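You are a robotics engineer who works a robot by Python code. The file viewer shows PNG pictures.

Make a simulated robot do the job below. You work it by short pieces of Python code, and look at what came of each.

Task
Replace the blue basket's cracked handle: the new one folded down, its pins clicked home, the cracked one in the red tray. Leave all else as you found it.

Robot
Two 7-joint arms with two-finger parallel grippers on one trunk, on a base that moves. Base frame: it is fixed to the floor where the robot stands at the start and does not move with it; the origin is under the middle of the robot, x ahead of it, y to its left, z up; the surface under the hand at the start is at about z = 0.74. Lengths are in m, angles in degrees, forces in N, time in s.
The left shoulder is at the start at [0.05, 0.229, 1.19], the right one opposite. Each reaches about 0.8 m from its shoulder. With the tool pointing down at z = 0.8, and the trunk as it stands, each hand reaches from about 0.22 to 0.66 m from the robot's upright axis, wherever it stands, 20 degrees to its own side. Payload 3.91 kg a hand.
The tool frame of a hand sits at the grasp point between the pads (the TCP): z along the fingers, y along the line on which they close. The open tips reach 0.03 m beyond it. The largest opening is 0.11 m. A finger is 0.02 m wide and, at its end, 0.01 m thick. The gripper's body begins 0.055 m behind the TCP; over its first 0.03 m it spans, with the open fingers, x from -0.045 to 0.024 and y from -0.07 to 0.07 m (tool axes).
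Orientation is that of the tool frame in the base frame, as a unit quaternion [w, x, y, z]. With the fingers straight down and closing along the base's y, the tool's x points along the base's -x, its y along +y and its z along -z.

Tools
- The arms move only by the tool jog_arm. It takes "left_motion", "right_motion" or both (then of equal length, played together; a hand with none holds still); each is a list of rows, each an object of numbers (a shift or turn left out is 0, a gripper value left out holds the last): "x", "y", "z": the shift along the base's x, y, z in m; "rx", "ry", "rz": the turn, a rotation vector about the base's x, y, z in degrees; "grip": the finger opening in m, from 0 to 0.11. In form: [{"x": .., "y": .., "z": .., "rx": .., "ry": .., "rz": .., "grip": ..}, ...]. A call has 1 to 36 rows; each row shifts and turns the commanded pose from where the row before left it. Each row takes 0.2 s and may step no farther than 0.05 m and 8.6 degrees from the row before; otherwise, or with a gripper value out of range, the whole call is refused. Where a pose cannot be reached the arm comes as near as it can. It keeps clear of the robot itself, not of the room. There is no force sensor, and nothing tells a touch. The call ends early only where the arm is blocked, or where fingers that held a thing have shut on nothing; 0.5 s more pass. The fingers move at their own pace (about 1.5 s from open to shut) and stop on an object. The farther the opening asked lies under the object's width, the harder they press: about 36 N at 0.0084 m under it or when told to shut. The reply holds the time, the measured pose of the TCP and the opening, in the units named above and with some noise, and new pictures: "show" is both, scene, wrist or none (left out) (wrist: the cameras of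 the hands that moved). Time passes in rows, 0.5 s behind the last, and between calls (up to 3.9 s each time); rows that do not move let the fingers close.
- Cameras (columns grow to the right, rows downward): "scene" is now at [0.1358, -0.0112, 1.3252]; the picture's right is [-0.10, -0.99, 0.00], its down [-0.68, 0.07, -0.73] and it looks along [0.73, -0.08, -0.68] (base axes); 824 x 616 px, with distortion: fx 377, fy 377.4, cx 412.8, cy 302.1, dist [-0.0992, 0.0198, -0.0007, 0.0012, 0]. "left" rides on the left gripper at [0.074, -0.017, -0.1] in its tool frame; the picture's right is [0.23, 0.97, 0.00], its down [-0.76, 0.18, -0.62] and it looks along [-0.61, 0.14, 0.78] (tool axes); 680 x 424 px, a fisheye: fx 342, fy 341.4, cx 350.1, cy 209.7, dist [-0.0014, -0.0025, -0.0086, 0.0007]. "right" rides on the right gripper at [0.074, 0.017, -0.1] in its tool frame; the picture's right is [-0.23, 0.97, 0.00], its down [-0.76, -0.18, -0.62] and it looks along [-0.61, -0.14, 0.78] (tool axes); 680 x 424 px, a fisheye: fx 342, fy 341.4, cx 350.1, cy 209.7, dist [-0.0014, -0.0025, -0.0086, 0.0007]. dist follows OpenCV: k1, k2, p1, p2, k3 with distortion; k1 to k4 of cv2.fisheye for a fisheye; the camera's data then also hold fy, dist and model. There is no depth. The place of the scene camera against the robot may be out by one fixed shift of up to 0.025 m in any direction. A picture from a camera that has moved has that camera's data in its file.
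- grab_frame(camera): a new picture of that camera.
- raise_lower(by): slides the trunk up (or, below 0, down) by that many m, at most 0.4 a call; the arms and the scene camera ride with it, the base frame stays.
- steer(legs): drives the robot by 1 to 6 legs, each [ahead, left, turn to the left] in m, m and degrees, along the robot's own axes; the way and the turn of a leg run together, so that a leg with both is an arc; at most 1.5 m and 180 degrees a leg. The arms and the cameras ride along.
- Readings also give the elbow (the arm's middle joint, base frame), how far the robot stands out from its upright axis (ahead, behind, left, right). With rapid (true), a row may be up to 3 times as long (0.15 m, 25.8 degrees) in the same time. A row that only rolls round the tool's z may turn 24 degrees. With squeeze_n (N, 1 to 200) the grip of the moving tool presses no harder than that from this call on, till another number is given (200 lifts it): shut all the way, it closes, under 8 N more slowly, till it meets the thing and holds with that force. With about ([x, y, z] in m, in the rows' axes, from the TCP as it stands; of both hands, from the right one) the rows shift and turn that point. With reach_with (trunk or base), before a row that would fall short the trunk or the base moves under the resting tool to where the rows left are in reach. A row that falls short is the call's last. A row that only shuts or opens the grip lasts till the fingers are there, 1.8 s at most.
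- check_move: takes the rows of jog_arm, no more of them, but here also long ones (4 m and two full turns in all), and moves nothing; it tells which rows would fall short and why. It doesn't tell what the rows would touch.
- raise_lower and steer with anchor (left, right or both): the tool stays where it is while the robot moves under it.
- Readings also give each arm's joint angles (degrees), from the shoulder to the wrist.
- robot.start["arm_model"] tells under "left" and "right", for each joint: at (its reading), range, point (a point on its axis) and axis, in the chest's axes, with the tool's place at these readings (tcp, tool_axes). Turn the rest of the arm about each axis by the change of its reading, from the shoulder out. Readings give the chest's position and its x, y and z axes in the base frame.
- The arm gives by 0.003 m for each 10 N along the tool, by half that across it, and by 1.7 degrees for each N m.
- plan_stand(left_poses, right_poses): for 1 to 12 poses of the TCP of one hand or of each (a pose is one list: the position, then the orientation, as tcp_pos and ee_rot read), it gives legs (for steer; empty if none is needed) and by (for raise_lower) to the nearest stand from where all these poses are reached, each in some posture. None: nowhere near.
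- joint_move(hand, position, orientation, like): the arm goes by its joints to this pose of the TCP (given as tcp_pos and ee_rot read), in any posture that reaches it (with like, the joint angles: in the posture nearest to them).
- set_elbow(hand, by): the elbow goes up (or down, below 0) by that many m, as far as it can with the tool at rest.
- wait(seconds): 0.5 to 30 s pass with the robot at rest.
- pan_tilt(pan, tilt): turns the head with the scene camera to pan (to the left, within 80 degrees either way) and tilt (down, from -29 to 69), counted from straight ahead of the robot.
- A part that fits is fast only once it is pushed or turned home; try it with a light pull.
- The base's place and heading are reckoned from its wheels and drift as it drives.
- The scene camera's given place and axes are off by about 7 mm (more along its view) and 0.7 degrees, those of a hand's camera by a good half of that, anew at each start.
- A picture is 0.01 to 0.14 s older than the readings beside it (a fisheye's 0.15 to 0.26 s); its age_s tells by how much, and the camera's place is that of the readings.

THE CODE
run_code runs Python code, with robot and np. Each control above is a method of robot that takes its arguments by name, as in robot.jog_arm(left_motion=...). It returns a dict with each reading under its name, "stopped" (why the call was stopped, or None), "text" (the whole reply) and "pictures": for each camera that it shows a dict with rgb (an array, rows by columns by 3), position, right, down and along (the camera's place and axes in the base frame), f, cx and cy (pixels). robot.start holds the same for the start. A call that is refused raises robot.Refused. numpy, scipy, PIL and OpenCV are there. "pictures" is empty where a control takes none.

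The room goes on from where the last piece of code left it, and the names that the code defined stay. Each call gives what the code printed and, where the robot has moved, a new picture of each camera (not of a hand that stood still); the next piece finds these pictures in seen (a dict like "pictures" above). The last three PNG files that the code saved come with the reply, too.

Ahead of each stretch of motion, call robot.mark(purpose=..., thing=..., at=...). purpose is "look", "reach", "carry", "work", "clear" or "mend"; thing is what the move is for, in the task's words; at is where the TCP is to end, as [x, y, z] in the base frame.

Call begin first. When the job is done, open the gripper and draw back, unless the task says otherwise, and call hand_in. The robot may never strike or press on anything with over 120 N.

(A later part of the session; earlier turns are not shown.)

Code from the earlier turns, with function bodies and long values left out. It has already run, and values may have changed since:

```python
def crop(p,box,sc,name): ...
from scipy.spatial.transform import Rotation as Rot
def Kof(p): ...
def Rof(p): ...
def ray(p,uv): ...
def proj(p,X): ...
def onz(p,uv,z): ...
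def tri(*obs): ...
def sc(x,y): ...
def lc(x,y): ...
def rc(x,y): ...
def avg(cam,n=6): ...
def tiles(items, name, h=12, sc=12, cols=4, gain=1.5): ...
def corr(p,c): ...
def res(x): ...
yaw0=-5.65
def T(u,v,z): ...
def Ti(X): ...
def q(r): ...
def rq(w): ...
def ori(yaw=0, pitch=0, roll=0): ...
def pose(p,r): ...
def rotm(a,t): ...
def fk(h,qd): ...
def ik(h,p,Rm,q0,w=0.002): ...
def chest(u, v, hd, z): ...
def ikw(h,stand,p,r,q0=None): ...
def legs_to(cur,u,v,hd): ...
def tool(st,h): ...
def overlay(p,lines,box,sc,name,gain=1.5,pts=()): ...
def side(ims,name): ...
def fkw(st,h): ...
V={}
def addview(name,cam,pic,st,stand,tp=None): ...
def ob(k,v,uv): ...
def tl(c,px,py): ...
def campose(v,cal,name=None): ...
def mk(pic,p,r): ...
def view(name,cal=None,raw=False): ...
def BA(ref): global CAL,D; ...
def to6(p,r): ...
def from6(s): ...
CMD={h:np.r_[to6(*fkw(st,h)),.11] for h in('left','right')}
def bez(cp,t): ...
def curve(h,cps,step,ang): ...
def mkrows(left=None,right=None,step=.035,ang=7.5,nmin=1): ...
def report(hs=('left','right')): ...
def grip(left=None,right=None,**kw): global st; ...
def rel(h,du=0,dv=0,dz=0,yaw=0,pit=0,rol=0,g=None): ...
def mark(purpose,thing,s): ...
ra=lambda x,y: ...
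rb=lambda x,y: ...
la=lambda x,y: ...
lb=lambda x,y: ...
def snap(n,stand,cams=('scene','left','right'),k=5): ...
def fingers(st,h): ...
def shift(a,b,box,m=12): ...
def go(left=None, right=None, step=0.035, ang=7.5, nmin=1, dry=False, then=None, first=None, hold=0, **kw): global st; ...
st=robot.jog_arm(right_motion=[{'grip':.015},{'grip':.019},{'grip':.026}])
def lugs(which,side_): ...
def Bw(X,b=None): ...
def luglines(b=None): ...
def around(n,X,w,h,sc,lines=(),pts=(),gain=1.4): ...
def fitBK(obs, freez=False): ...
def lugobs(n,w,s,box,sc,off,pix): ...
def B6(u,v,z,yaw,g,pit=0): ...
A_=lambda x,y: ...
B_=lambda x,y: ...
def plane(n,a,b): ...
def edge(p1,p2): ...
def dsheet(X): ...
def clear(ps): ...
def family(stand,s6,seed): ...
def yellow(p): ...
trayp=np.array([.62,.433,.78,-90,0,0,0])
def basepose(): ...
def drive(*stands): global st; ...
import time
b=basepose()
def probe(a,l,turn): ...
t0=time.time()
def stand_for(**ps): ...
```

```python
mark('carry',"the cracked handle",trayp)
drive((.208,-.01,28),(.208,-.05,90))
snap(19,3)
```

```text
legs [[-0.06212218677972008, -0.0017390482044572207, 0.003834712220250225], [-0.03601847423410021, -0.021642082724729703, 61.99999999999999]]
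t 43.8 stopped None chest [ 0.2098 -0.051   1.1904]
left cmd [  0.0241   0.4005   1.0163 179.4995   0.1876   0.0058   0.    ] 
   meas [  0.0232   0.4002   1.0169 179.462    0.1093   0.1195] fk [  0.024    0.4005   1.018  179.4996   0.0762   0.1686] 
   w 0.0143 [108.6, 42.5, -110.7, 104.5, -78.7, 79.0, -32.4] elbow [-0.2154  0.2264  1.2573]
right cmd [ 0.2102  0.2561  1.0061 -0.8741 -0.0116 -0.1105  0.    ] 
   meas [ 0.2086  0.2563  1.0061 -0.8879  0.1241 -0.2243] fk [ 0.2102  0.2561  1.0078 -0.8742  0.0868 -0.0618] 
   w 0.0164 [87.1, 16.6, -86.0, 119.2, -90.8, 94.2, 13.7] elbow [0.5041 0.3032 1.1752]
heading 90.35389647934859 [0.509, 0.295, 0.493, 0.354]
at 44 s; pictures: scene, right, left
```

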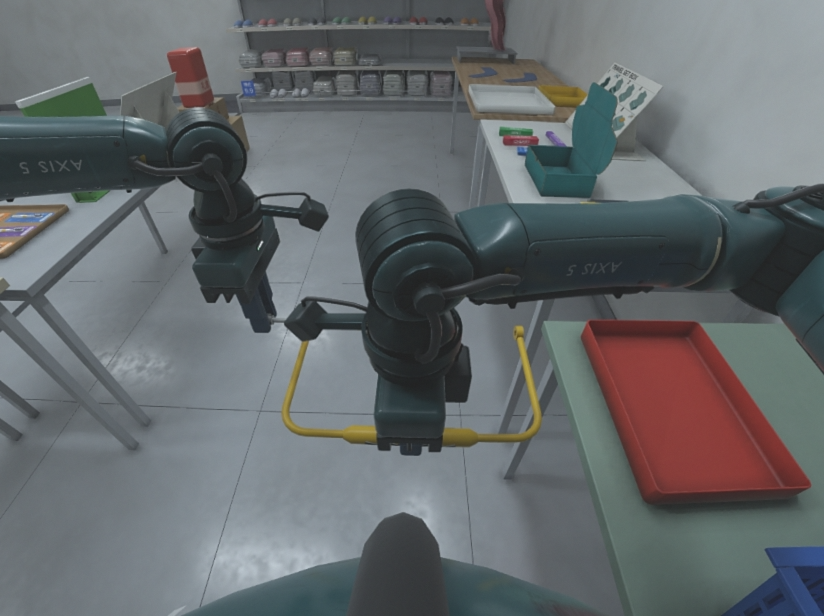

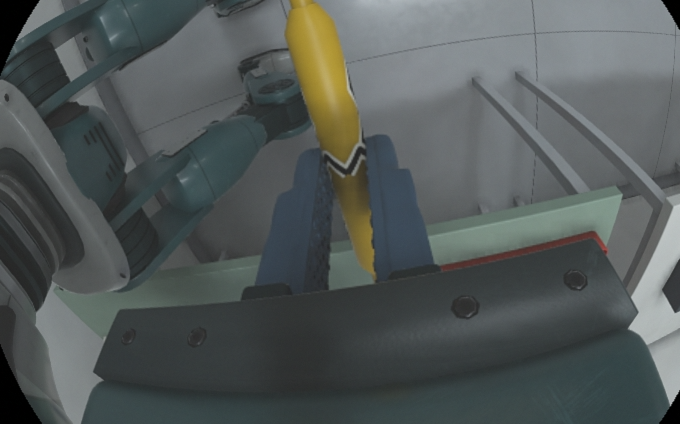

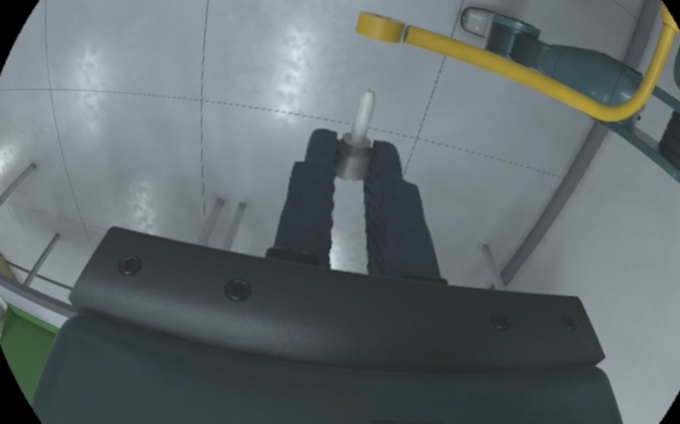

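```python
tc=np.array([Ti(onz(view('S19'),uv,.794)) for uv in[(585,321),(695,322),(812,487),(655,494)]]);print(tc,tc.mean(0))
print('edge',Ti(onz(view('S19'),(546,321),.743)),Ti(onz(view('S19'),(633,614),.743)),'rimL',Ti(onz(view('S19'),(766,549),.9324)))
c=tc.mean(0);trayp=np.array([c[0]-.068,c[1],.779,-90,0,0,0])
cp=[[.45,.33,1.01,-55,0,0,0],[trayp[0],trayp[1],.98,-90,0,0,0],[trayp[0],trayp[1],.88,-90,0,0,0],[trayp[0],trayp[1],.79,-90,0,0,0]]
e=go(right=cp,dry=True,step=.035)
def sim(h,P_):
    b=basepose();stand=(*Ti([b[0],b[1],0])[:2],b[2]-yaw0,st['chest position'][2]);qd=np.array(st[h+'_joint angles'])
    for s in P_:
        qd,e1,e2,ps=ikw(h,stand,*from6(s),qd);print(np.round(s[:5],3),np.round(qd),'%.3f'%e1,'elbow',np.round(ps[3],3),np.round(clear(ps),3))
sim('right',e['right'][::2])
```

```text
[[0.5742 0.607  0.794 ]
 [0.8164 0.607  0.794 ]
 [0.8206 0.2645 0.794 ]
 [0.5707 0.2646 0.794 ]] [0.6954 0.4358 0.794 ]
edge [0.5181 0.656  0.743 ] [0.5111 0.1318 0.743 ] rimL [0.5727 0.1598 0.9324]
CHECK: every row is in reach {'right': 18}
[ 0.21   0.256  1.006 -0.874 -0.012] [ 87.  17. -86. 119. -91.  94.  14.] 0.000 elbow [0.507 0.303 1.175] [0.659 0.602]
[  0.258   0.272   1.006 -11.69   -0.009] [ 87.  27. -86. 123. -91.  94.  18.] 0.000 elbow [0.558 0.287 1.175] [0.624 0.561]
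[  0.322   0.295   1.005 -25.753  -0.007] [ 86.  40. -85. 125. -91.  94.  21.] 0.000 elbow [0.619 0.253 1.175] [0.575 0.504]
[  0.385   0.319   1.    -39.396  -0.005] [ 85.  51. -85. 124. -92.  93.  22.] 0.000 elbow [0.665 0.212 1.175] [0.53  0.451]
[  0.447   0.346   0.991 -52.583  -0.003] [ 84.  60. -85. 119. -93.  91.  22.] 0.000 elbow [0.695 0.176 1.175] [0.494 0.409]
[  0.506   0.373   0.976 -65.18   -0.002] [ 83.  65. -86. 111. -94.  89.  21.] 0.000 elbow [0.709 0.151 1.173] [0.47  0.383]
[  0.562   0.401   0.949 -76.736  -0.001] [ 80.  66. -87. 100. -95.  85.  21.] 0.000 elbow [0.714 0.143 1.167] [0.458 0.371]
[  0.606   0.424   0.904 -85.728  -0.   ] [ 76.  65. -88.  88. -96.  79.  20.] 0.000 elbow [0.709 0.148 1.154] [0.454 0.372]
[  0.626   0.435   0.841 -89.636  -0.   ] [ 70.  61. -90.  78. -96.  71.  18.] 0.000 elbow [0.698 0.161 1.132] [0.456 0.379]
[  0.627   0.436   0.79  -90.      0.   ] [ 65.  57. -91.  71. -97.  65.  17.] 0.000 elbow [0.685 0.171 1.11 ] [0.459 0.387]
at 44 s; pictures: scene
```

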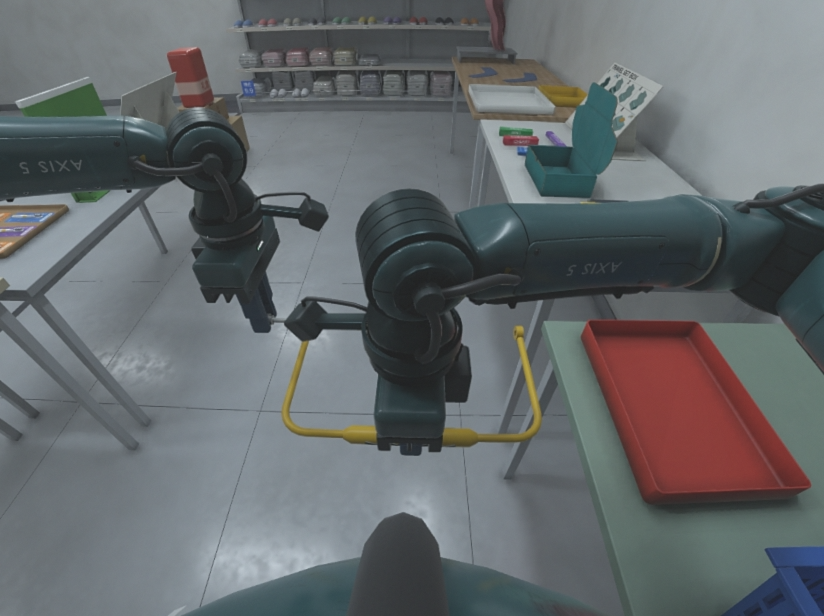

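```python
mark('carry',"the cracked handle",trayp)
cp[-1][2]=.781
go(right=cp,step=.03,hold=1)
snap(20,3,('scene','right'))
```

```text
t 48.4 stopped None chest [ 0.2097 -0.051   1.1899]
right cmd [  0.6274   0.4358   0.781  -90.       0.       0.       0.    ] 
   meas [  0.626    0.4342   0.7809 -89.7797   0.1701  -0.1535] fk [  0.6275   0.4342   0.7827 -89.8895   0.2073  -0.2063] 
   w 0.0164 [64.1, 56.2, -91.2, 70.6, -96.7, 64.1, 16.4] elbow [0.6862 0.1715 1.1072]
at 48 s; pictures: scene, right
```

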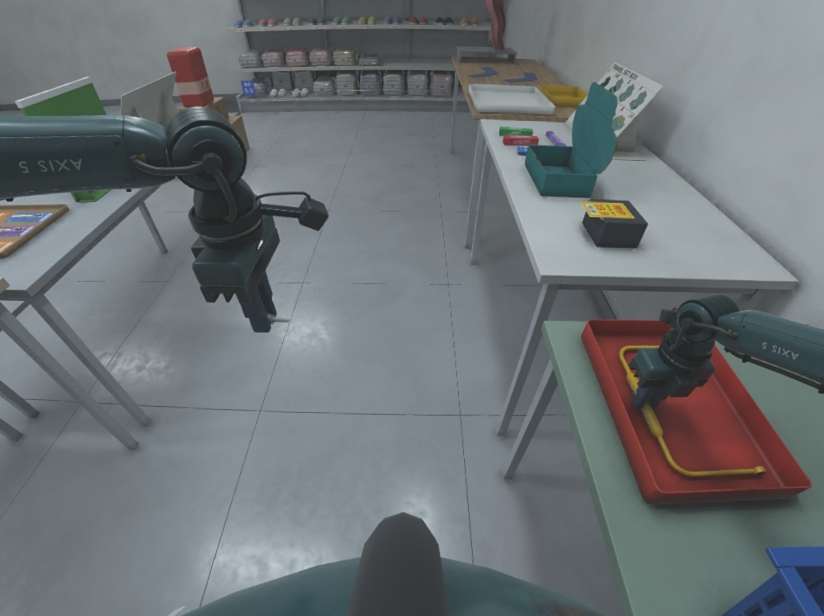

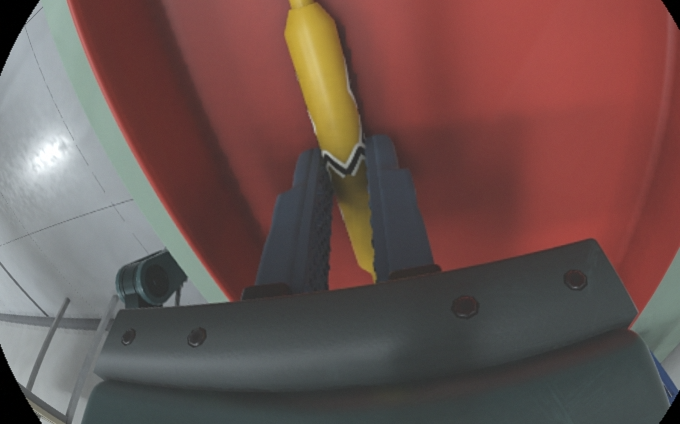

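```python
tgt=np.array([1.067,-.39,.776,-270,7,0])
for stand in[(.26,-.31,90,1.06),(.26,-.31,90,1.10),(.28,-.31,90,1.08),(.28,-.31,90,1.12),(.28,-.31,90,1.16),(.25,-.31,75,1.10),(.25,-.31,75,1.15),(.265,-.31,82,1.12)]:
    print(stand);family(stand,tgt,np.array([70,100,-130,45,-50,50,90.]))
Xk,e=tri((view('R19'),(274,86)),(view('L19'),(513,22)));print('knee',Ti(Xk)-[.21,-.051,0],e)
Xk,e=tri((view('R19'),(258,72)),(view('R15'),(257,73)));
side([overlay(view('R20'),[],(90,230,220,330),5,None,1.8),overlay(view('L19'),[],(450,0,680,200),3.5,None,1.8)],'a.png')
```

```text
(0.26, -0.31, 90, 1.06)
    [-54.  96. -90.  46.  65.  62.  55.] err 0.0000 elbow [ 0.7993 -0.2489  1.0682] clear [0.055 0.046]
    [ -26.   97. -110.   46.   56.   59.   56.] err 0.0000 elbow [ 0.799  -0.2583  1.0793] clear [0.061 0.055]
    [  65.  115. -130.   46.  -31.   53.   89.] err 0.0000 elbow [ 0.7754 -0.3736  1.0993] clear [0.063 0.064]
    [  35.  102. -145.   41.   25.   56.   67.] err 0.0394 elbow [ 0.7947 -0.3038  1.0934] clear [0.07  0.067]
(0.26, -0.31, 90, 1.1)
    [-44.  91. -90.  41.  55.  57.  58.] err 0.0000 elbow [ 0.7994 -0.2687  1.0909] clear [0.067 0.063]
    [ -22.   91. -110.   41.   54.   56.   59.] err 0.0000 elbow [ 0.7994 -0.2704  1.0926] clear [0.068 0.065]
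    [  -0.   92. -130.   41.   51.   56.   59.] err 0.0000 elbow [ 0.7993 -0.2729  1.0947] clear [0.069 0.066]
    [  75.  111. -145.   41.  -24.   51.   85.] err 0.0000 elbow [ 0.7823 -0.3617  1.1104] clear [0.072 0.073]
(0.28, -0.31, 90, 1.08)
    [-48.  98. -90.  54.  63.  56.  50.] err 0.0000 elbow [ 0.8186 -0.241   1.0969] clear [0.078 0.073]
    [ -19.   99. -110.   54.   52.   52.   53.] err 0.0000 elbow [ 0.818  -0.2564  1.1115] clear [0.086 0.084]
    [  64.  118. -130.   54.  -33.   47.   91.] err 0.0000 elbow [ 0.7901 -0.3841  1.1259] clear [0.083 0.084]
    [  40.  103. -145.   46.   22.   53.   66.] err 0.0775 elbow [ 0.8132 -0.3116  1.1164] clear [0.091 0.088]
(0.28, -0.31, 90, 1.12)
    [-40.  93. -90.  49.  55.  51.  54.] err 0.0000 elbow [ 0.8196 -0.2614  1.1183] clear [0.09  0.088]
    [ -17.   94. -110.   49.   51.   50.   55.] err 0.0000 elbow [ 0.8196 -0.2664  1.1223] clear [0.093 0.091]
    [   8.   95. -130.   49.   46.   48.   57.] err 0.0000 elbow [ 0.8192 -0.274   1.1274] clear [0.096 0.095]
    [  70.  112. -145.   49.  -20.   44.   85.] err 0.0000 elbow [ 0.8014 -0.363   1.1404] clear [0.095 0.097]
(0.28, -0.31, 90, 1.16)
    [-34.  87. -90.  42.  48.  48.  58.] err 0.0000 elbow [ 0.8175 -0.2803  1.1294] clear [0.096 0.095]
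    [ -16.   87. -110.   42.   51.   49.   57.] err 0.0000 elbow [ 0.8174 -0.2767  1.1269] clear [0.094 0.093]
    [   1.   86. -130.   42.   55.   50.   56.] err 0.0000 elbow [ 0.8172 -0.2724  1.1235] clear [0.092 0.091]
    [ 101.  119. -145.   42.  -57.   50.   95.] err 0.0000 elbow [ 0.7852 -0.3958  1.118 ] clear [0.074 0.075]
(0.25, -0.31, 75, 1.1)
    [ 30.  96. -90.  44. -37.  51.  97.] err 0.0000 elbow [ 0.7822 -0.4078  1.1117] clear [0.072 0.073]
    [  58.   97. -110.   44.  -47.   53.  100.] err 0.0000 elbow [ 0.7788 -0.4193  1.1036] clear [0.066 0.066]
    [  92.  100. -130.   44.  -63.   58.  104.] err 0.0000 elbow [ 0.7724 -0.4359  1.0857] clear [0.051 0.051]
    [ 121.  101. -145.   39.  -75.   65.  103.] err 0.0427 elbow [ 0.7711 -0.4331  1.0606] clear [0.034 0.032]
(0.25, -0.31, 75, 1.15)
    [ 23.  87. -90.  35. -28.  49.  92.] err 0.0000 elbow [ 0.7858 -0.3883  1.1191] clear [0.078 0.08 ]
    [  40.   87. -110.   35.  -25.   48.   91.] err 0.0000 elbow [ 0.7866 -0.3852  1.1203] clear [0.079 0.081]
    [  57.   87. -130.   35.  -21.   48.   90.] err 0.0000 elbow [ 0.7875 -0.3813  1.1217] clear [0.081 0.082]
    [  69.   86. -145.   35.  -17.   48.   88.] err 0.0000 elbow [ 0.7885 -0.3771  1.1229] clear [0.082 0.083]
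(0.265, -0.31, 82, 1.12)
    [ -8.  97. -90.  47.  12.  44.  74.] err 0.0000 elbow [ 0.8061 -0.3329  1.1397] clear [0.097 0.099]
    [  22.   98. -110.   47.   -1.   43.   80.] err 0.0000 elbow [ 0.8031 -0.3509  1.1405] clear [0.096 0.099]
    [  60.  102. -130.   47.  -27.   45.   91.] err 0.0000 elbow [ 0.7951 -0.3843  1.1336] clear [0.089 0.091]
    [  82.  101. -145.   39.  -32.   53.   90.] err 0.0665 elbow [ 0.7949 -0.3857  1.1108] clear [0.078 0.077]
knee [-0.0707  0.3208  0.9282] [0.0607 0.0607]
at 48 s; pictures: a.png
```

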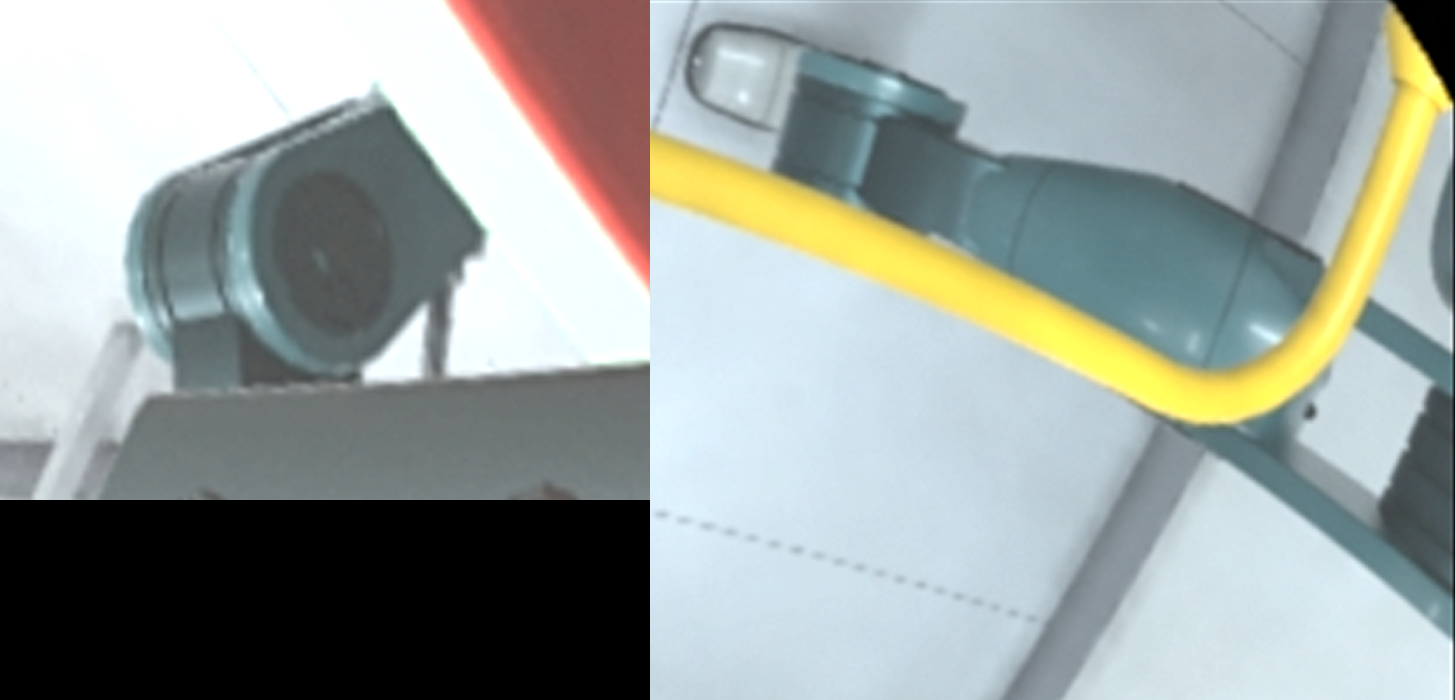

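```python
def relb(X,n):
    s=V[n]['st'];return np.array(s['chest axes'])@(X-np.r_[s['chest position'][:2],0])
print('toe',relb(onz(view('L19'),(460,17),.03),'L19'),relb(onz(view('L19'),(480,36),.03),'L19'),relb(onz(view('L19'),(472,6),.03),'L19'))
for n,uv in[('R20',(156,279)),('R20',(134.5,280)),('R20',(115,282)),('R19',(275,86)),('R19',(288,135)),('R19',(313,118)),('L19',(485,47)),('L19',(492,14))]:
    print(n,uv,[np.round(relb(onz(view(n),uv,z),n)[:2],3) for z in(.3,.35,.4,.45)])
# wall behind me and table edge, in the present odometry
print('wall',[Ti(onz(view('L19'),uv,0)) for uv in[(644,0),(601,121),(500,272)]])
print('edge',[Ti(onz(view('R19'),uv,.743)) for uv in[(622,195),(500,220),(200,275),(53,294)]])
print('edge20',[Ti(onz(view('R20'),uv,.743)) for uv in[(44,20),(140,230),(205,297)]])
```

```text
toe [0.1128 0.1335 0.03  ] [0.0281 0.1716 0.03  ] [0.0861 0.0846 0.03  ]
R20 (156, 279) [array([-0.015,  0.297]), array([0.034, 0.233]), array([0.083, 0.17 ]), array([0.132, 0.107])]
R20 (134.5, 280) [array([-0.007,  0.39 ]), array([0.041, 0.319]), array([0.089, 0.248]), array([0.138, 0.176])]
R20 (115, 282) [array([-0.005,  0.49 ]), array([0.043, 0.41 ]), array([0.091, 0.331]), array([0.139, 0.251])]
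R19 (275, 86) [array([ 0.087, -0.128]), array([ 0.102, -0.116]), array([ 0.117, -0.104]), array([ 0.131, -0.092])]
R19 (288, 135) [array([ 0.073, -0.267]), array([ 0.089, -0.246]), array([ 0.104, -0.225]), array([ 0.12 , -0.204])]
R19 (313, 118) [array([ 0.151, -0.238]), array([ 0.162, -0.219]), array([ 0.173, -0.2  ]), array([ 0.184, -0.181])]
L19 (485, 47) [array([0.115, 0.179]), array([0.137, 0.175]), array([0.158, 0.171]), array([0.18 , 0.167])]
L19 (492, 14) [array([0.126, 0.092]), array([0.147, 0.093]), array([0.168, 0.094]), array([0.189, 0.096])]
wall [array([ 0.5125, -0.6752,  0.    ]), array([-0.0748, -0.7059,  0.    ]), array([-1.0175, -0.6618,  0.    ])]
edge [array([0.5007, 0.6562, 0.743 ]), array([0.4925, 0.4167, 0.743 ]), array([ 0.4951, -0.0863,  0.743 ]), array([ 0.5007, -0.6297,  0.743 ])]
edge20 [array([0.4981, 0.5539, 0.743 ]), array([0.4889, 0.414 , 0.743 ]), array([0.5003, 0.3454, 0.743 ])]
at 48 s; pictures: none, as the robot has not moved
```

```python
go(right=rel('right',dz=-.0035),then=dict(right=.036))
mark('reach',"the new handle",tgt)
c=CMD['right']
cp=[[c[0],c[1],.95,-90,0,0,.036],[c[0],c[1],1.10,-110,0,0,.036],[.82,.35,1.10,-170,0,0,.036],[.93,.15,1.09,-220,4,0,.036],[.95,-.10,1.09,-268,7,0,.036]]
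e=go(right=cp,dry=True,step=.04,ang=8.3);sim('right',e['right'][::3])
go(right=cp,step=.04,ang=8.3)
snap(21,3,('scene','right'))
```

```text
t 49.1 stopped None chest [ 0.2085 -0.0508  1.1888]
right cmd [  0.6274   0.4358   0.7775 -90.       0.       0.       0.036 ] 
   meas [  0.6257   0.4358   0.7774 -89.7026   0.1703  -0.1535] fk [  0.6252   0.4353   0.7774 -89.7619   0.1962  -0.2075] 
   w 0.0354 [63.7, 55.6, -91.2, 69.8, -96.7, 63.7, 16.1] elbow [0.6802 0.1744 1.103 ]
CHECK: every row is in reach {'right': 26}
[  0.627   0.436   0.778 -90.      0.   ] [ 64.  56. -91.  70. -96.  63.  16.] 0.000 elbow [0.681 0.173 1.104] [0.459 0.389]
[  0.63    0.434   0.876 -93.156   0.004] [ 73.  63. -88.  81. -96.  76.  22.] 0.000 elbow [0.704 0.153 1.143] [0.453 0.374]
[   0.66     0.417    0.987 -109.741    0.118] [ 83.  71. -83.  86. -92.  90.  36.] 0.000 elbow [0.723 0.123 1.176] [0.441 0.356]
[   0.715    0.375    1.048 -134.241    0.524] [ 88.  79. -79.  88. -91.  99.  53.] 0.000 elbow [0.738 0.079 1.19 ] [0.408 0.324]
[   0.772    0.32     1.075 -158.735    1.194] [ 91.  89. -77.  88. -92. 104.  68.] 0.000 elbow [0.747 0.028 1.194] [0.364 0.287]
[   0.827    0.251    1.087 -183.22     2.123] [ 92.  99. -75.  88. -93. 106.  82.] 0.000 elbow [ 0.746 -0.028  1.193] [0.316 0.252]
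[   0.877    0.169    1.091 -207.695    3.306] [ 93. 110. -75.  87. -95. 106.  94.] 0.000 elbow [ 0.735 -0.087  1.19 ] [0.269 0.228]
[   0.917    0.071    1.091 -232.157    4.717] [ 94. 121. -74.  85. -98. 106. 104.] 0.000 elbow [ 0.713 -0.143  1.185] [0.232 0.221]
[   0.943   -0.041    1.09  -256.456    6.264] [  95.  132.  -72.   79. -101.  105.  111.] 0.000 elbow [ 0.682 -0.191  1.179] [0.217 0.217]
t 54.7 stopped None chest [ 0.2085 -0.0509  1.1893]
right cmd [   0.95    -0.1      1.09  -268.       7.       0.       0.036] 
   meas [ 0.9498 -0.1042  1.0911 92.1836  7.0424  0.4014] fk [ 0.9501 -0.1023  1.0913 92.1586  7.0846  0.4353] 
   w 0.0354 [85.6, 138.9, -74.4, 74.9, -92.9, 96.6, 114.2] elbow [ 0.6579 -0.2182  1.2121]
at 55 s; pictures: scene, right
```

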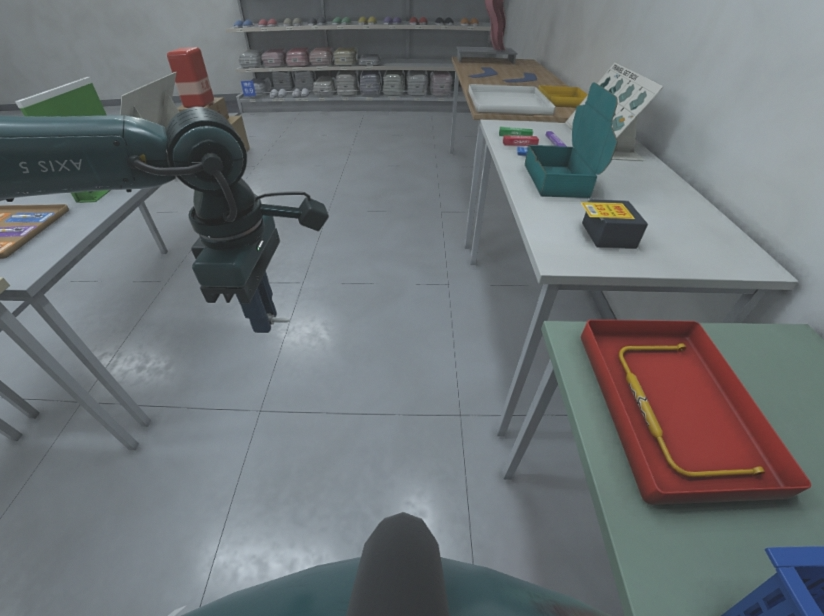

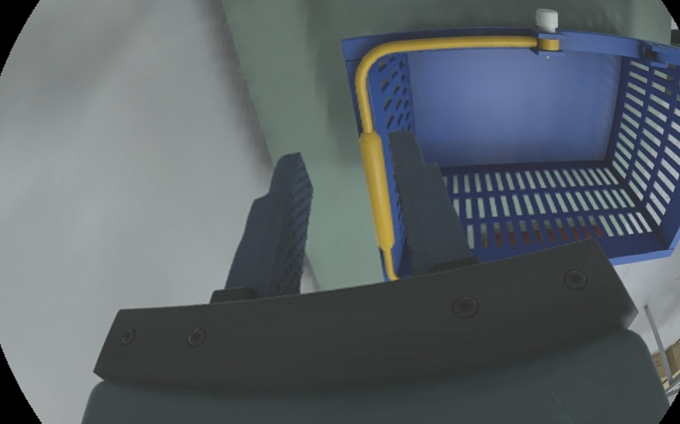

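```python
print('far R pin',Ti(onz(view('R21'),(547,19.5),.9432)),'expected',Ti(Bw([.11,-.1505,0])),'back edge',Ti(onz(view('R21'),(222,0),.743)),Ti(onz(view('R21'),(318,288),.743)))
dr=Ti(onz(view('R21'),(547,19.5),.9432))-Ti(Bw([.11,-.1505,0]));assert np.abs(dr).max()<.015
drive((.257+dr[0],-.305+dr[1],88))
snap(22,4,('scene','right'))
```

```text
far R pin [ 0.8178 -0.1367  0.9432] expected [ 0.816  -0.1383  0.9432] back edge [ 1.1487 -0.1932  0.743 ] [1.1638 0.3992 0.743 ]
legs [[-0.25170202207435843, -0.05386730240627158, -2.377245071125614]]
t 56.9 stopped None chest [ 0.2595 -0.3114  1.1883]
left cmd [  0.0929   0.147    1.0163 177.2507   0.1876   0.0058   0.    ] 
   meas [  0.0944   0.1471   1.0172 177.2746   0.1146   0.0029] fk [  0.0915   0.1468   1.0161 177.193    0.125    0.097 ] 
   w 0.0143 [108.6, 42.5, -110.7, 104.5, -78.6, 79.0, -32.5] elbow [-0.1549 -0.0155  1.2592]
right cmd [   0.9985   -0.3895    1.09   -270.2488    7.        0.        0.036 ] 
   meas [ 0.9997 -0.3917  1.0926 89.9668  6.9796  0.0177] fk [ 0.9988 -0.3914  1.0902 89.9701  7.1082 -0.0179] 
   w 0.0354 [85.5, 138.8, -74.4, 74.9, -93.0, 96.6, 114.2] elbow [ 0.7008 -0.497   1.2135]
heading 88.12843021627324 [0.509, 0.295, 0.493, 0.791]
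at 57 s; pictures: scene, right, left
```

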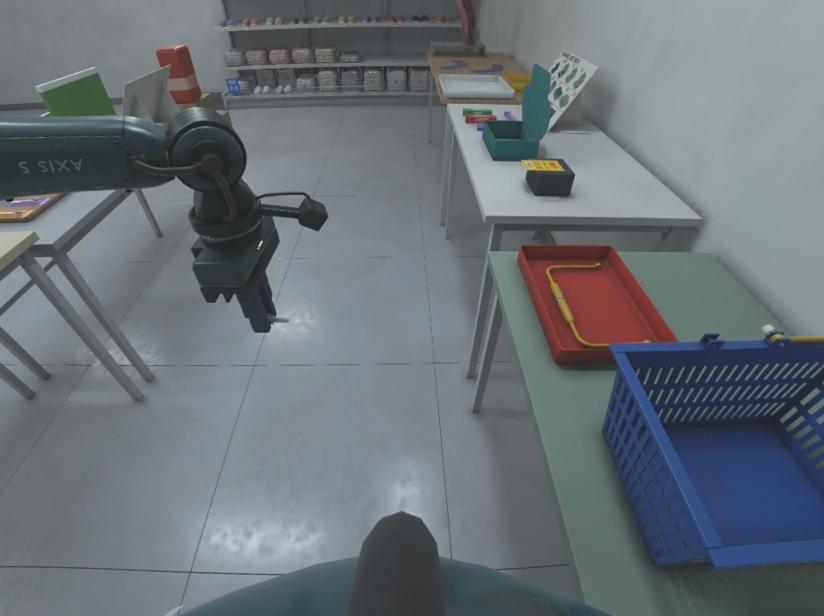

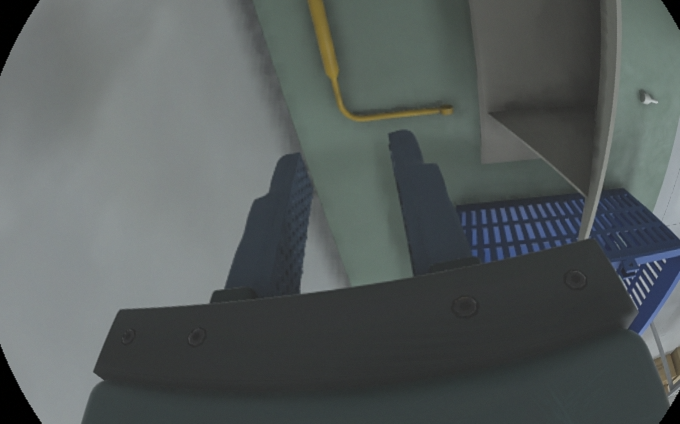

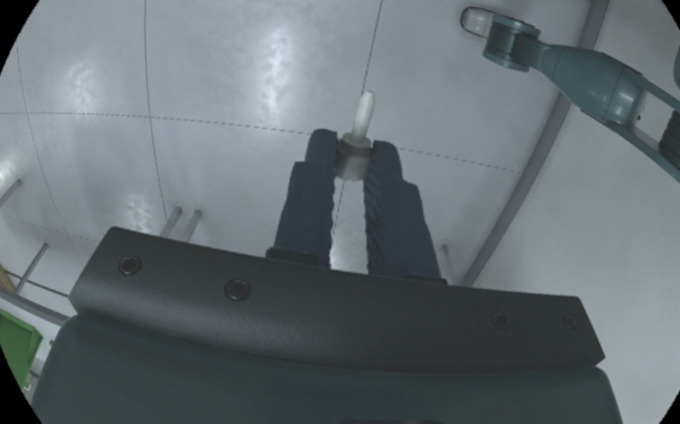

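```python
p=view('R22')
for n,uv,z in[('grip a',(316,1),.752),('grip end',(333.5,79),.752),('leg',(370,118.5),.752),('eye',(446.5,110),.752),('sheet top back',(601,0),1.004),('sheet top front',(621,0),1.0064),('corner',(588,238),1.0064),('foot back',(481,163),.746),('table back',(252,0),.743),('pin',(647,98),.751),('front edge',(660,205),.743)]:
    print(n,Ti(onz(p,uv,z)))
overlay(p,[],(280,0,480,140),6,'a.png')
def sim2(h,P_,dz):
    b=basepose();stand=(*Ti([b[0],b[1],0])[:2],b[2]-yaw0,st['chest position'][2]+dz);qd=np.array(st[h+'_joint angles'])
    for s in P_:
        qd,e1,e2,ps=ikw(h,stand,*from6(s),qd);print(np.round(s[:5],3),np.round(qd),'%.3f'%e1,'elbow',np.round(ps[3],3),np.round(clear(ps),3))
for dz in(-.06,-.08,-.10):
    c0=CMD['right'].copy();c0[2]+=dz;print(dz);sim2('right',bez([c0,[1.067,-.39,.9,-270,7,0,0],[1.067,-.39,.776,-270,7,0,0]],np.linspace(0,1,9)),dz)
```

```text
grip a [ 1.0687 -0.4488  0.752 ]
grip end [ 1.0739 -0.3412  0.752 ]
leg [ 1.0386 -0.2751  0.752 ]
eye [ 0.9327 -0.2724  0.752 ]
sheet top back [ 0.8553 -0.4446  1.004 ]
sheet top front [ 0.8419 -0.4462  1.0064]
corner [ 0.8424 -0.2658  1.0064]
foot back [ 0.8863 -0.1767  0.746 ]
table back [ 1.1522 -0.4754  0.743 ]
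pin [ 0.597  -0.2729  0.751 ]
front edge [ 0.4828 -0.0383  0.743 ]
-0.06
[   0.998   -0.39     1.03  -270.249    7.   ] [ 86. 139. -74.  75. -93.  97. 115.] 0.000 elbow [ 0.702 -0.495  1.151] [0.173 0.173]
[   1.015   -0.39     0.998 -270.19     7.   ] [ 88. 136. -79.  71. -95.  93. 113.] 0.000 elbow [ 0.711 -0.487  1.139] [0.151 0.152]
[   1.028   -0.39     0.965 -270.14     7.   ] [ 91. 134. -84.  67. -96.  89. 111.] 0.000 elbow [ 0.719 -0.478  1.126] [0.13  0.131]
[   1.04    -0.39     0.933 -270.097    7.   ] [ 94. 132. -90.  63. -97.  85. 109.] 0.000 elbow [ 0.727 -0.469  1.113] [0.109 0.11 ]
[   1.05    -0.39     0.901 -270.062    7.   ] [ 98. 130. -95.  59. -97.  82. 107.] 0.000 elbow [ 0.734 -0.459  1.1  ] [0.089 0.09 ]
[   1.057   -0.39     0.87  -270.035    7.   ] [ 103.  128. -101.   54.  -98.   78.  105.] 0.000 elbow [ 0.74  -0.448  1.087] [0.069 0.07 ]
[   1.063   -0.39     0.838 -270.016    7.   ] [ 108.  126. -106.   49.  -98.   75.  103.] 0.000 elbow [ 0.746 -0.436  1.072] [0.049 0.05 ]
[   1.066   -0.39     0.807 -270.004    7.   ] [ 113.  125. -112.   44.  -99.   72.  101.] 0.000 elbow [ 0.75  -0.423  1.057] [0.029 0.029]
[   1.067   -0.39     0.776 -270.       7.   ] [ 120.  124. -118.   38.  -99.   69.   98.] 0.000 elbow [ 0.753 -0.408  1.041] [0.009 0.009]
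-0.08
[   0.998   -0.39     1.01  -270.249    7.   ] [ 86. 139. -74.  75. -93.  97. 115.] 0.000 elbow [ 0.702 -0.495  1.131] [0.154 0.154]
[   1.015   -0.39     0.982 -270.19     7.   ] [ 88. 136. -79.  71. -94.  93. 113.] 0.000 elbow [ 0.711 -0.487  1.121] [0.135 0.135]
[   1.028   -0.39     0.954 -270.14     7.   ] [ 90. 134. -83.  67. -95.  90. 111.] 0.000 elbow [ 0.72  -0.478  1.11 ] [0.116 0.117]
[   1.04    -0.39     0.926 -270.097    7.   ] [ 93. 132. -88.  63. -96.  87. 109.] 0.000 elbow [ 0.727 -0.469  1.099] [0.097 0.098]
[   1.05    -0.39     0.896 -270.062    7.   ] [ 96. 130. -92.  59. -97.  83. 107.] 0.000 elbow [ 0.734 -0.46   1.087] [0.079 0.08 ]
[   1.057   -0.39     0.867 -270.035    7.   ] [100. 128. -98.  55. -97.  80. 106.] 0.000 elbow [ 0.74  -0.45   1.074] [0.06  0.061]
[   1.063   -0.39     0.837 -270.016    7.   ] [ 105.  127. -103.   51.  -98.   77.  104.] 0.000 elbow [ 0.745 -0.44   1.061] [0.041 0.042]
[   1.066   -0.39     0.807 -270.004    7.   ] [ 110.  125. -109.   46.  -98.   74.  102.] 0.000 elbow [ 0.749 -0.429  1.047] [0.022 0.022]
[   1.067   -0.39     0.776 -270.       7.   ] [ 116.  124. -115.   41.  -99.   71.  100.] 0.000 elbow [ 0.752 -0.417  1.032] [0.004 0.003]
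-0.1
[   0.998   -0.39     0.99  -270.249    7.   ] [ 86. 139. -74.  75. -93.  97. 115.] 0.000 elbow [ 0.702 -0.495  1.111] [0.134 0.135]
[   1.015   -0.39     0.967 -270.19     7.   ] [ 87. 136. -78.  71. -94.  94. 113.] 0.000 elbow [ 0.712 -0.486  1.103] [0.118 0.119]
[   1.028   -0.39     0.943 -270.14     7.   ] [ 89. 134. -82.  67. -95.  91. 111.] 0.000 elbow [ 0.72  -0.477  1.094] [0.102 0.102]
[   1.04    -0.39     0.918 -270.097    7.   ] [ 92. 132. -86.  63. -96.  88. 109.] 0.000 elbow [ 0.728 -0.469  1.084] [0.085 0.086]
[   1.05    -0.39     0.892 -270.062    7.   ] [ 95. 130. -90.  59. -96.  85. 107.] 0.000 elbow [ 0.734 -0.46   1.073] [0.068 0.069]
[   1.057   -0.39     0.864 -270.035    7.   ] [ 98. 128. -95.  55. -97.  82. 106.] 0.000 elbow [ 0.74  -0.451  1.062] [0.051 0.052]
[   1.063   -0.39     0.836 -270.016    7.   ] [ 102.  127. -100.   52.  -97.   79.  104.] 0.000 elbow [ 0.745 -0.443  1.05 ] [0.034 0.034]
[   1.066   -0.39     0.806 -270.004    7.   ] [ 107.  126. -105.   48.  -98.   76.  103.] 0.000 elbow [ 0.748 -0.434  1.036] [0.015 0.015]
[   1.067   -0.39     0.776 -270.       7.   ] [ 112.  125. -111.   44.  -98.   73.  101.] 0.000 elbow [ 0.751 -0.424  1.022] [0.005 0.001]
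at 57 s; pictures: a.png
```

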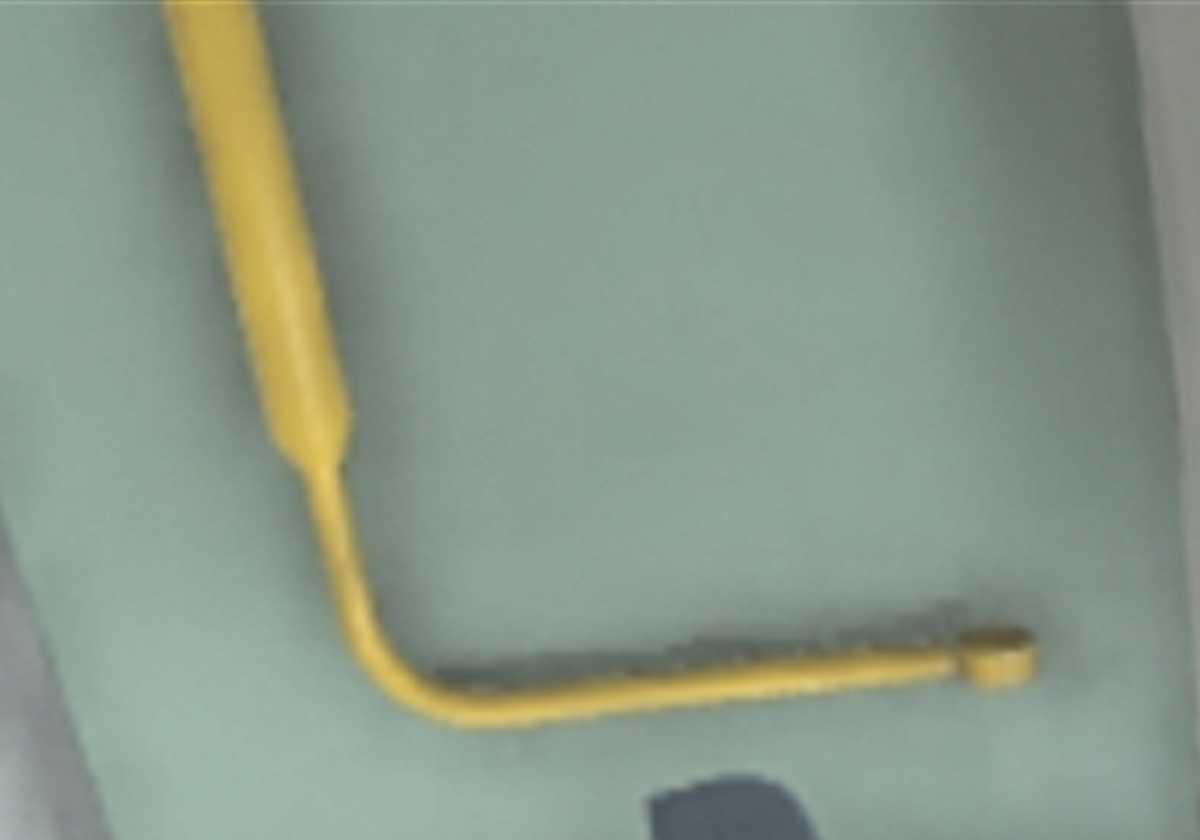

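```python
ST_=np.array([.848,1.005]);SB=np.array([.696,.745])
def dsheet(X):
    X=np.atleast_2d(X);d=ST_-SB;t=np.clip(((X[:,[0,2]]-SB)@d)/(d@d),0,1);c=SB+t[:,None]*d
    return np.sqrt(((X[:,[0,2]]-c)**2).sum(1)+(X[:,1]-np.clip(X[:,1],-.6,-.17))**2)
def jac(h,qd):
    p,Rm,_=fk(h,qd);J=np.zeros((6,7))
    for i in range(7):
        d=qd.copy();d[i]+=.01;a,b_,_=fk(h,d);J[:,i]=np.r_[a-p,Rot.from_matrix(b_@Rm.T).as_rotvec()]/.01
    return J
def swiv(ps):
    a=ps[5]-ps[1];a/=np.linalg.norm(a);up=np.array([0,0,1.])-a*a[2];up/=np.linalg.norm(up);e=ps[3]-ps[1];return np.degrees(np.arctan2(e@np.cross(a,up),e@up))
def selfmotion(s6,dz,q0,n=14,du=0):
    b=basepose();uv=Ti([b[0],b[1],0])[:2];stand=(uv[0]+du,uv[1],b[2]-yaw0,st['chest position'][2]+dz);qd=np.array(q0,float);prev=None
    for i in range(n):
        qd,e1,e2,ps=ikw('right',stand,*from6(s6),qd);print('  ',np.round(qd),'%.4f'%e1,'elbow',np.round(ps[3],3),'swivel %.0f'%swiv(ps),np.round(clear(ps),3))
        nv=np.linalg.svd(jac('right',qd))[2][-1]
        if (prev is None and nv[4]<0) or (prev is not None and nv@prev<0): nv=-nv
        prev=nv;qd=qd+nv*22
tgt=np.array([1.068,-.40,.7755,-272.3,7,0])
for dz in(-.06,-.08,-.10):
    print('final',dz);selfmotion(tgt,dz,[116,124,-115,41,-99,71,100],12)
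print('mid');selfmotion(np.array([1.05,-.40,.90,-272,7,0]),-.08,[96,130,-92,59,-97,83,107],10)
print('now');selfmotion(CMD['right'][:6],0,st['right_joint angles'],10)
```

```text
final -0.06
   [ 121.  123. -118.   35.  -99.   69.   98.] 0.0000 elbow [ 0.754 -0.407  1.04 ] swivel 93 [0.009 0.009]
   [ 112.  121. -128.   35.  -82.   63.   98.] 0.0000 elbow [ 0.761 -0.406  1.062] swivel 76 [0.028 0.028]
   [ 105.  117. -137.   35.  -65.   58.   96.] 0.0000 elbow [ 0.768 -0.399  1.081] swivel 59 [0.045 0.046]
   [  98.  113. -146.   35.  -49.   54.   93.] 0.0000 elbow [ 0.775 -0.388  1.096] swivel 43 [0.059 0.06 ]
   [  98.  113. -146.   35.  -49.   54.   93.] 0.0000 elbow [ 0.775 -0.388  1.096] swivel 43 [0.059 0.06 ]
   [  98.  113. -146.   35.  -49.   54.   93.] 0.0000 elbow [ 0.775 -0.388  1.096] swivel 43 [0.059 0.06 ]
   [  98.  113. -146.   35.  -49.   54.   93.] 0.0000 elbow [ 0.775 -0.388  1.096] swivel 43 [0.059 0.06 ]
   [  98.  113. -146.   35.  -49.   54.   93.] 0.0000 elbow [ 0.775 -0.388  1.096] swivel 43 [0.059 0.06 ]
   [  98.  113. -146.   35.  -49.   54.   93.] 0.0000 elbow [ 0.775 -0.388  1.096] swivel 43 [0.059 0.06 ]
   [  98.  113. -146.   35.  -49.   54.   93.] 0.0000 elbow [ 0.775 -0.388  1.096] swivel 43 [0.059 0.06 ]
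   [  98.  113. -146.   35.  -49.   54.   93.] 0.0000 elbow [ 0.775 -0.388  1.096] swivel 43 [0.059 0.06 ]
   [  98.  113. -146.   35.  -49.   54.   93.] 0.0000 elbow [ 0.775 -0.388  1.096] swivel 43 [0.059 0.06 ]
final -0.08
   [ 116.  124. -114.   39.  -99.   71.  100.] 0.0000 elbow [ 0.752 -0.417  1.031] swivel 93 [0.003 0.003]
   [ 107.  121. -123.   39.  -82.   65.  100.] 0.0000 elbow [ 0.759 -0.416  1.055] swivel 75 [0.024 0.024]
   [  98.  118. -131.   39.  -65.   59.   98.] 0.0000 elbow [ 0.766 -0.407  1.078] swivel 58 [0.042 0.043]
   [  89.  114. -139.   39.  -48.   55.   94.] 0.0000 elbow [ 0.774 -0.394  1.095] swivel 42 [0.058 0.059]
   [  81.  110. -146.   39.  -30.   51.   89.] 0.0000 elbow [ 0.782 -0.376  1.107] swivel 27 [0.069 0.07 ]
   [  80.  110. -146.   39.  -29.   51.   89.] 0.0000 elbow [ 0.782 -0.375  1.108] swivel 26 [0.069 0.071]
   [  80.  110. -146.   39.  -29.   51.   89.] 0.0000 elbow [ 0.782 -0.375  1.108] swivel 26 [0.069 0.071]
   [  80.  110. -146.   39.  -29.   51.   89.] 0.0000 elbow [ 0.782 -0.375  1.108] swivel 26 [0.069 0.071]
   [  80.  110. -146.   39.  -29.   51.   89.] 0.0000 elbow [ 0.782 -0.375  1.108] swivel 26 [0.069 0.071]
   [  80.  110. -146.   39.  -29.   51.   89.] 0.0000 elbow [ 0.782 -0.375  1.108] swivel 26 [0.069 0.071]
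   [  80.  110. -146.   39.  -29.   51.   89.] 0.0000 elbow [ 0.782 -0.375  1.108] swivel 26 [0.069 0.071]
   [  80.  110. -146.   39.  -29.   51.   89.] 0.0000 elbow [ 0.782 -0.375  1.108] swivel 26 [0.069 0.071]
final -0.1
   [ 112.  125. -110.   42.  -98.   73.  101.] 0.0000 elbow [ 0.75  -0.424  1.021] swivel 93 [0.001 0.001]
   [ 102.  122. -118.   42.  -82.   66.  101.] 0.0000 elbow [ 0.757 -0.423  1.048] swivel 75 [0.018 0.018]
   [  92.  119. -125.   42.  -65.   60.   99.] 0.0000 elbow [ 0.764 -0.414  1.072] swivel 58 [0.039 0.039]
   [  82.  115. -132.   42.  -48.   55.   95.] 0.0000 elbow [ 0.772 -0.399  1.091] swivel 42 [0.055 0.056]
   [  73.  112. -137.   42.  -31.   52.   90.] 0.0000 elbow [ 0.78  -0.38   1.105] swivel 27 [0.067 0.068]
   [  63.  108. -142.   42.  -13.   50.   84.] 0.0000 elbow [ 0.786 -0.359  1.112] swivel 12 [0.074 0.076]
   [  52.  104. -144.   42.    4.   49.   77.] 0.0000 elbow [ 0.792 -0.338  1.114] swivel -1 [0.078 0.079]
   [  39.  100. -143.   42.   19.   50.   71.] 0.0000 elbow [ 0.796 -0.318  1.112] swivel -14 [0.078 0.079]
   [  24.   97. -138.   42.   32.   52.   67.] 0.0000 elbow [ 0.798 -0.303  1.106] swivel -24 [0.076 0.075]
   [   7.   96. -128.   42.   40.   54.   64.] 0.0000 elbow [ 0.799 -0.293  1.101] swivel -32 [0.073 0.072]
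   [ -10.   95. -116.   42.   46.   55.   62.] 0.0000 elbow [ 0.8   -0.286  1.097] swivel -37 [0.07  0.068]
   [ -27.   94. -102.   42.   50.   56.   61.] 0.0000 elbow [ 0.8   -0.281  1.093] swivel -40 [0.068 0.065]
mid
   [ 96. 130. -92.  58. -97.  84. 108.] 0.0000 elbow [ 0.733 -0.462  1.088] swivel 94 [0.082 0.084]
   [ 83. 130. -97.  58. -82.  75. 108.] 0.0000 elbow [ 0.735 -0.46   1.127] swivel 77 [0.109 0.113]
   [  71.  129. -102.   58.  -67.   67.  105.] 0.0000 elbow [ 0.739 -0.447  1.162] swivel 61 [0.13 0.14]
   [  59.  127. -107.   58.  -51.   61.  101.] 0.0000 elbow [ 0.745 -0.426  1.191] swivel 45 [0.146 0.161]
   [  48.  124. -110.   58.  -35.   56.   95.] 0.0000 elbow [ 0.752 -0.4    1.211] swivel 30 [0.156 0.177]
   [  36.  122. -113.   58.  -18.   53.   87.] 0.0000 elbow [ 0.759 -0.372  1.223] swivel 16 [0.162 0.186]
   [  25.  119. -115.   58.   -1.   52.   79.] 0.0000 elbow [ 0.767 -0.343  1.228] swivel 3 [0.166 0.19 ]
   [  13.  117. -116.   58.   15.   52.   71.] 0.0000 elbow [ 0.774 -0.315  1.227] swivel -10 [0.167 0.189]
   [   0.  114. -115.   58.   30.   55.   63.] 0.0000 elbow [ 0.78  -0.287  1.218] swivel -23 [0.165 0.183]
   [ -14.  111. -113.   58.   45.   59.   58.] 0.0000 elbow [ 0.786 -0.262  1.204] swivel -36 [0.161 0.173]
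now
   [ 86. 139. -74.  75. -93.  97. 115.] 0.0000 elbow [ 0.702 -0.495  1.211] swivel 98 [0.234 0.234]
   [ 73. 141. -80.  75. -80.  86. 114.] 0.0000 elbow [ 0.693 -0.493  1.26 ] swivel 81 [0.267 0.27 ]
   [ 60. 142. -85.  75. -66.  77. 111.] 0.0000 elbow [ 0.689 -0.477  1.306] swivel 65 [0.288 0.305]
   [ 48. 143. -91.  75. -52.  68. 106.] 0.0000 elbow [ 0.688 -0.45   1.345] swivel 49 [0.298 0.333]
   [ 37. 142. -96.  75. -37.  62.  98.] 0.0000 elbow [ 0.691 -0.416  1.374] swivel 34 [0.301 0.354]
   [  26.  141. -100.   75.  -21.   57.   90.] 0.0000 elbow [ 0.697 -0.379  1.392] swivel 20 [0.302 0.366]
   [  16.  139. -105.   75.   -5.   55.   80.] 0.0000 elbow [ 0.705 -0.341  1.401] swivel 6 [0.302 0.372]
   [   6.  137. -108.   75.   11.   56.   70.] 0.0000 elbow [ 0.714 -0.303  1.4  ] swivel -7 [0.302 0.371]
   [  -5.  134. -112.   75.   26.   58.   60.] 0.0000 elbow [ 0.725 -0.266  1.391] swivel -21 [0.302 0.363]
   [ -17.  131. -114.   75.   42.   63.   52.] 0.0000 elbow [ 0.738 -0.23   1.372] swivel -35 [0.302 0.348]
at 57 s; pictures: none, as the robot has not moved
```

```python
def armclear():
    A=np.array(st['chest axes']).T;ps=Ti(fk('right',st['right_joint angles'])[2]@A.T+st['chest position']);c=min(clear(ps));print('   swivel %.0f clear %.3f'%(swiv(ps),c));return swiv(ps),c
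mark('reach',"the new handle",tgt)
st=robot.set_elbow(hand='right',by=.18);report(['right']);armclear()
z_=st['chest position'][2]
st=robot.raise_lower(by=-.10)
for h in CMD: CMD[h][2]-=.10
report();armclear()
snap(23,4,('right',))
```

```text
t 58.8 stopped None chest [ 0.2594 -0.3114  1.1886]
right cmd [   0.9985   -0.3895    1.09   -270.2488    7.        0.        0.036 ] 
   meas [ 0.9997 -0.3914  1.0926 89.9572  7.149  -0.1371] fk [ 0.9984 -0.3917  1.0901 89.958   7.0544 -0.109 ] 
   w 0.0354 [29.2, 141.4, -99.3, 75.0, -26.0, 58.2, 91.8] elbow [ 0.6965 -0.3901  1.3879]
   swivel 24 clear 0.302
t 60.6 stopped None chest [ 0.2595 -0.3114  1.0906]
left cmd [  0.0929   0.147    0.9163 177.2507   0.1876   0.0058   0.    ] 
   meas [  0.093    0.1468   0.9175 177.1604   0.1118   0.1174] fk [  0.0918   0.1465   0.9188 177.0968   0.1324   0.1542] 
   w 0.0143 [108.7, 42.5, -110.7, 104.6, -78.6, 79.0, -32.5] elbow [-0.157  -0.0171  1.159 ]
right cmd [   0.9985   -0.3895    0.99   -270.2488    7.        0.        0.036 ] 
   meas [ 1.0001 -0.391   0.9911 89.9572  7.149  -0.1371] fk [ 0.9987 -0.3919  0.9925 89.9178  7.0444 -0.1154] 
   w 0.0354 [29.2, 141.4, -99.3, 74.9, -26.0, 58.3, 91.8] elbow [ 0.6974 -0.3901  1.2904]
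   swivel 24 clear 0.213
at 61 s; pictures: scene, right, left
```

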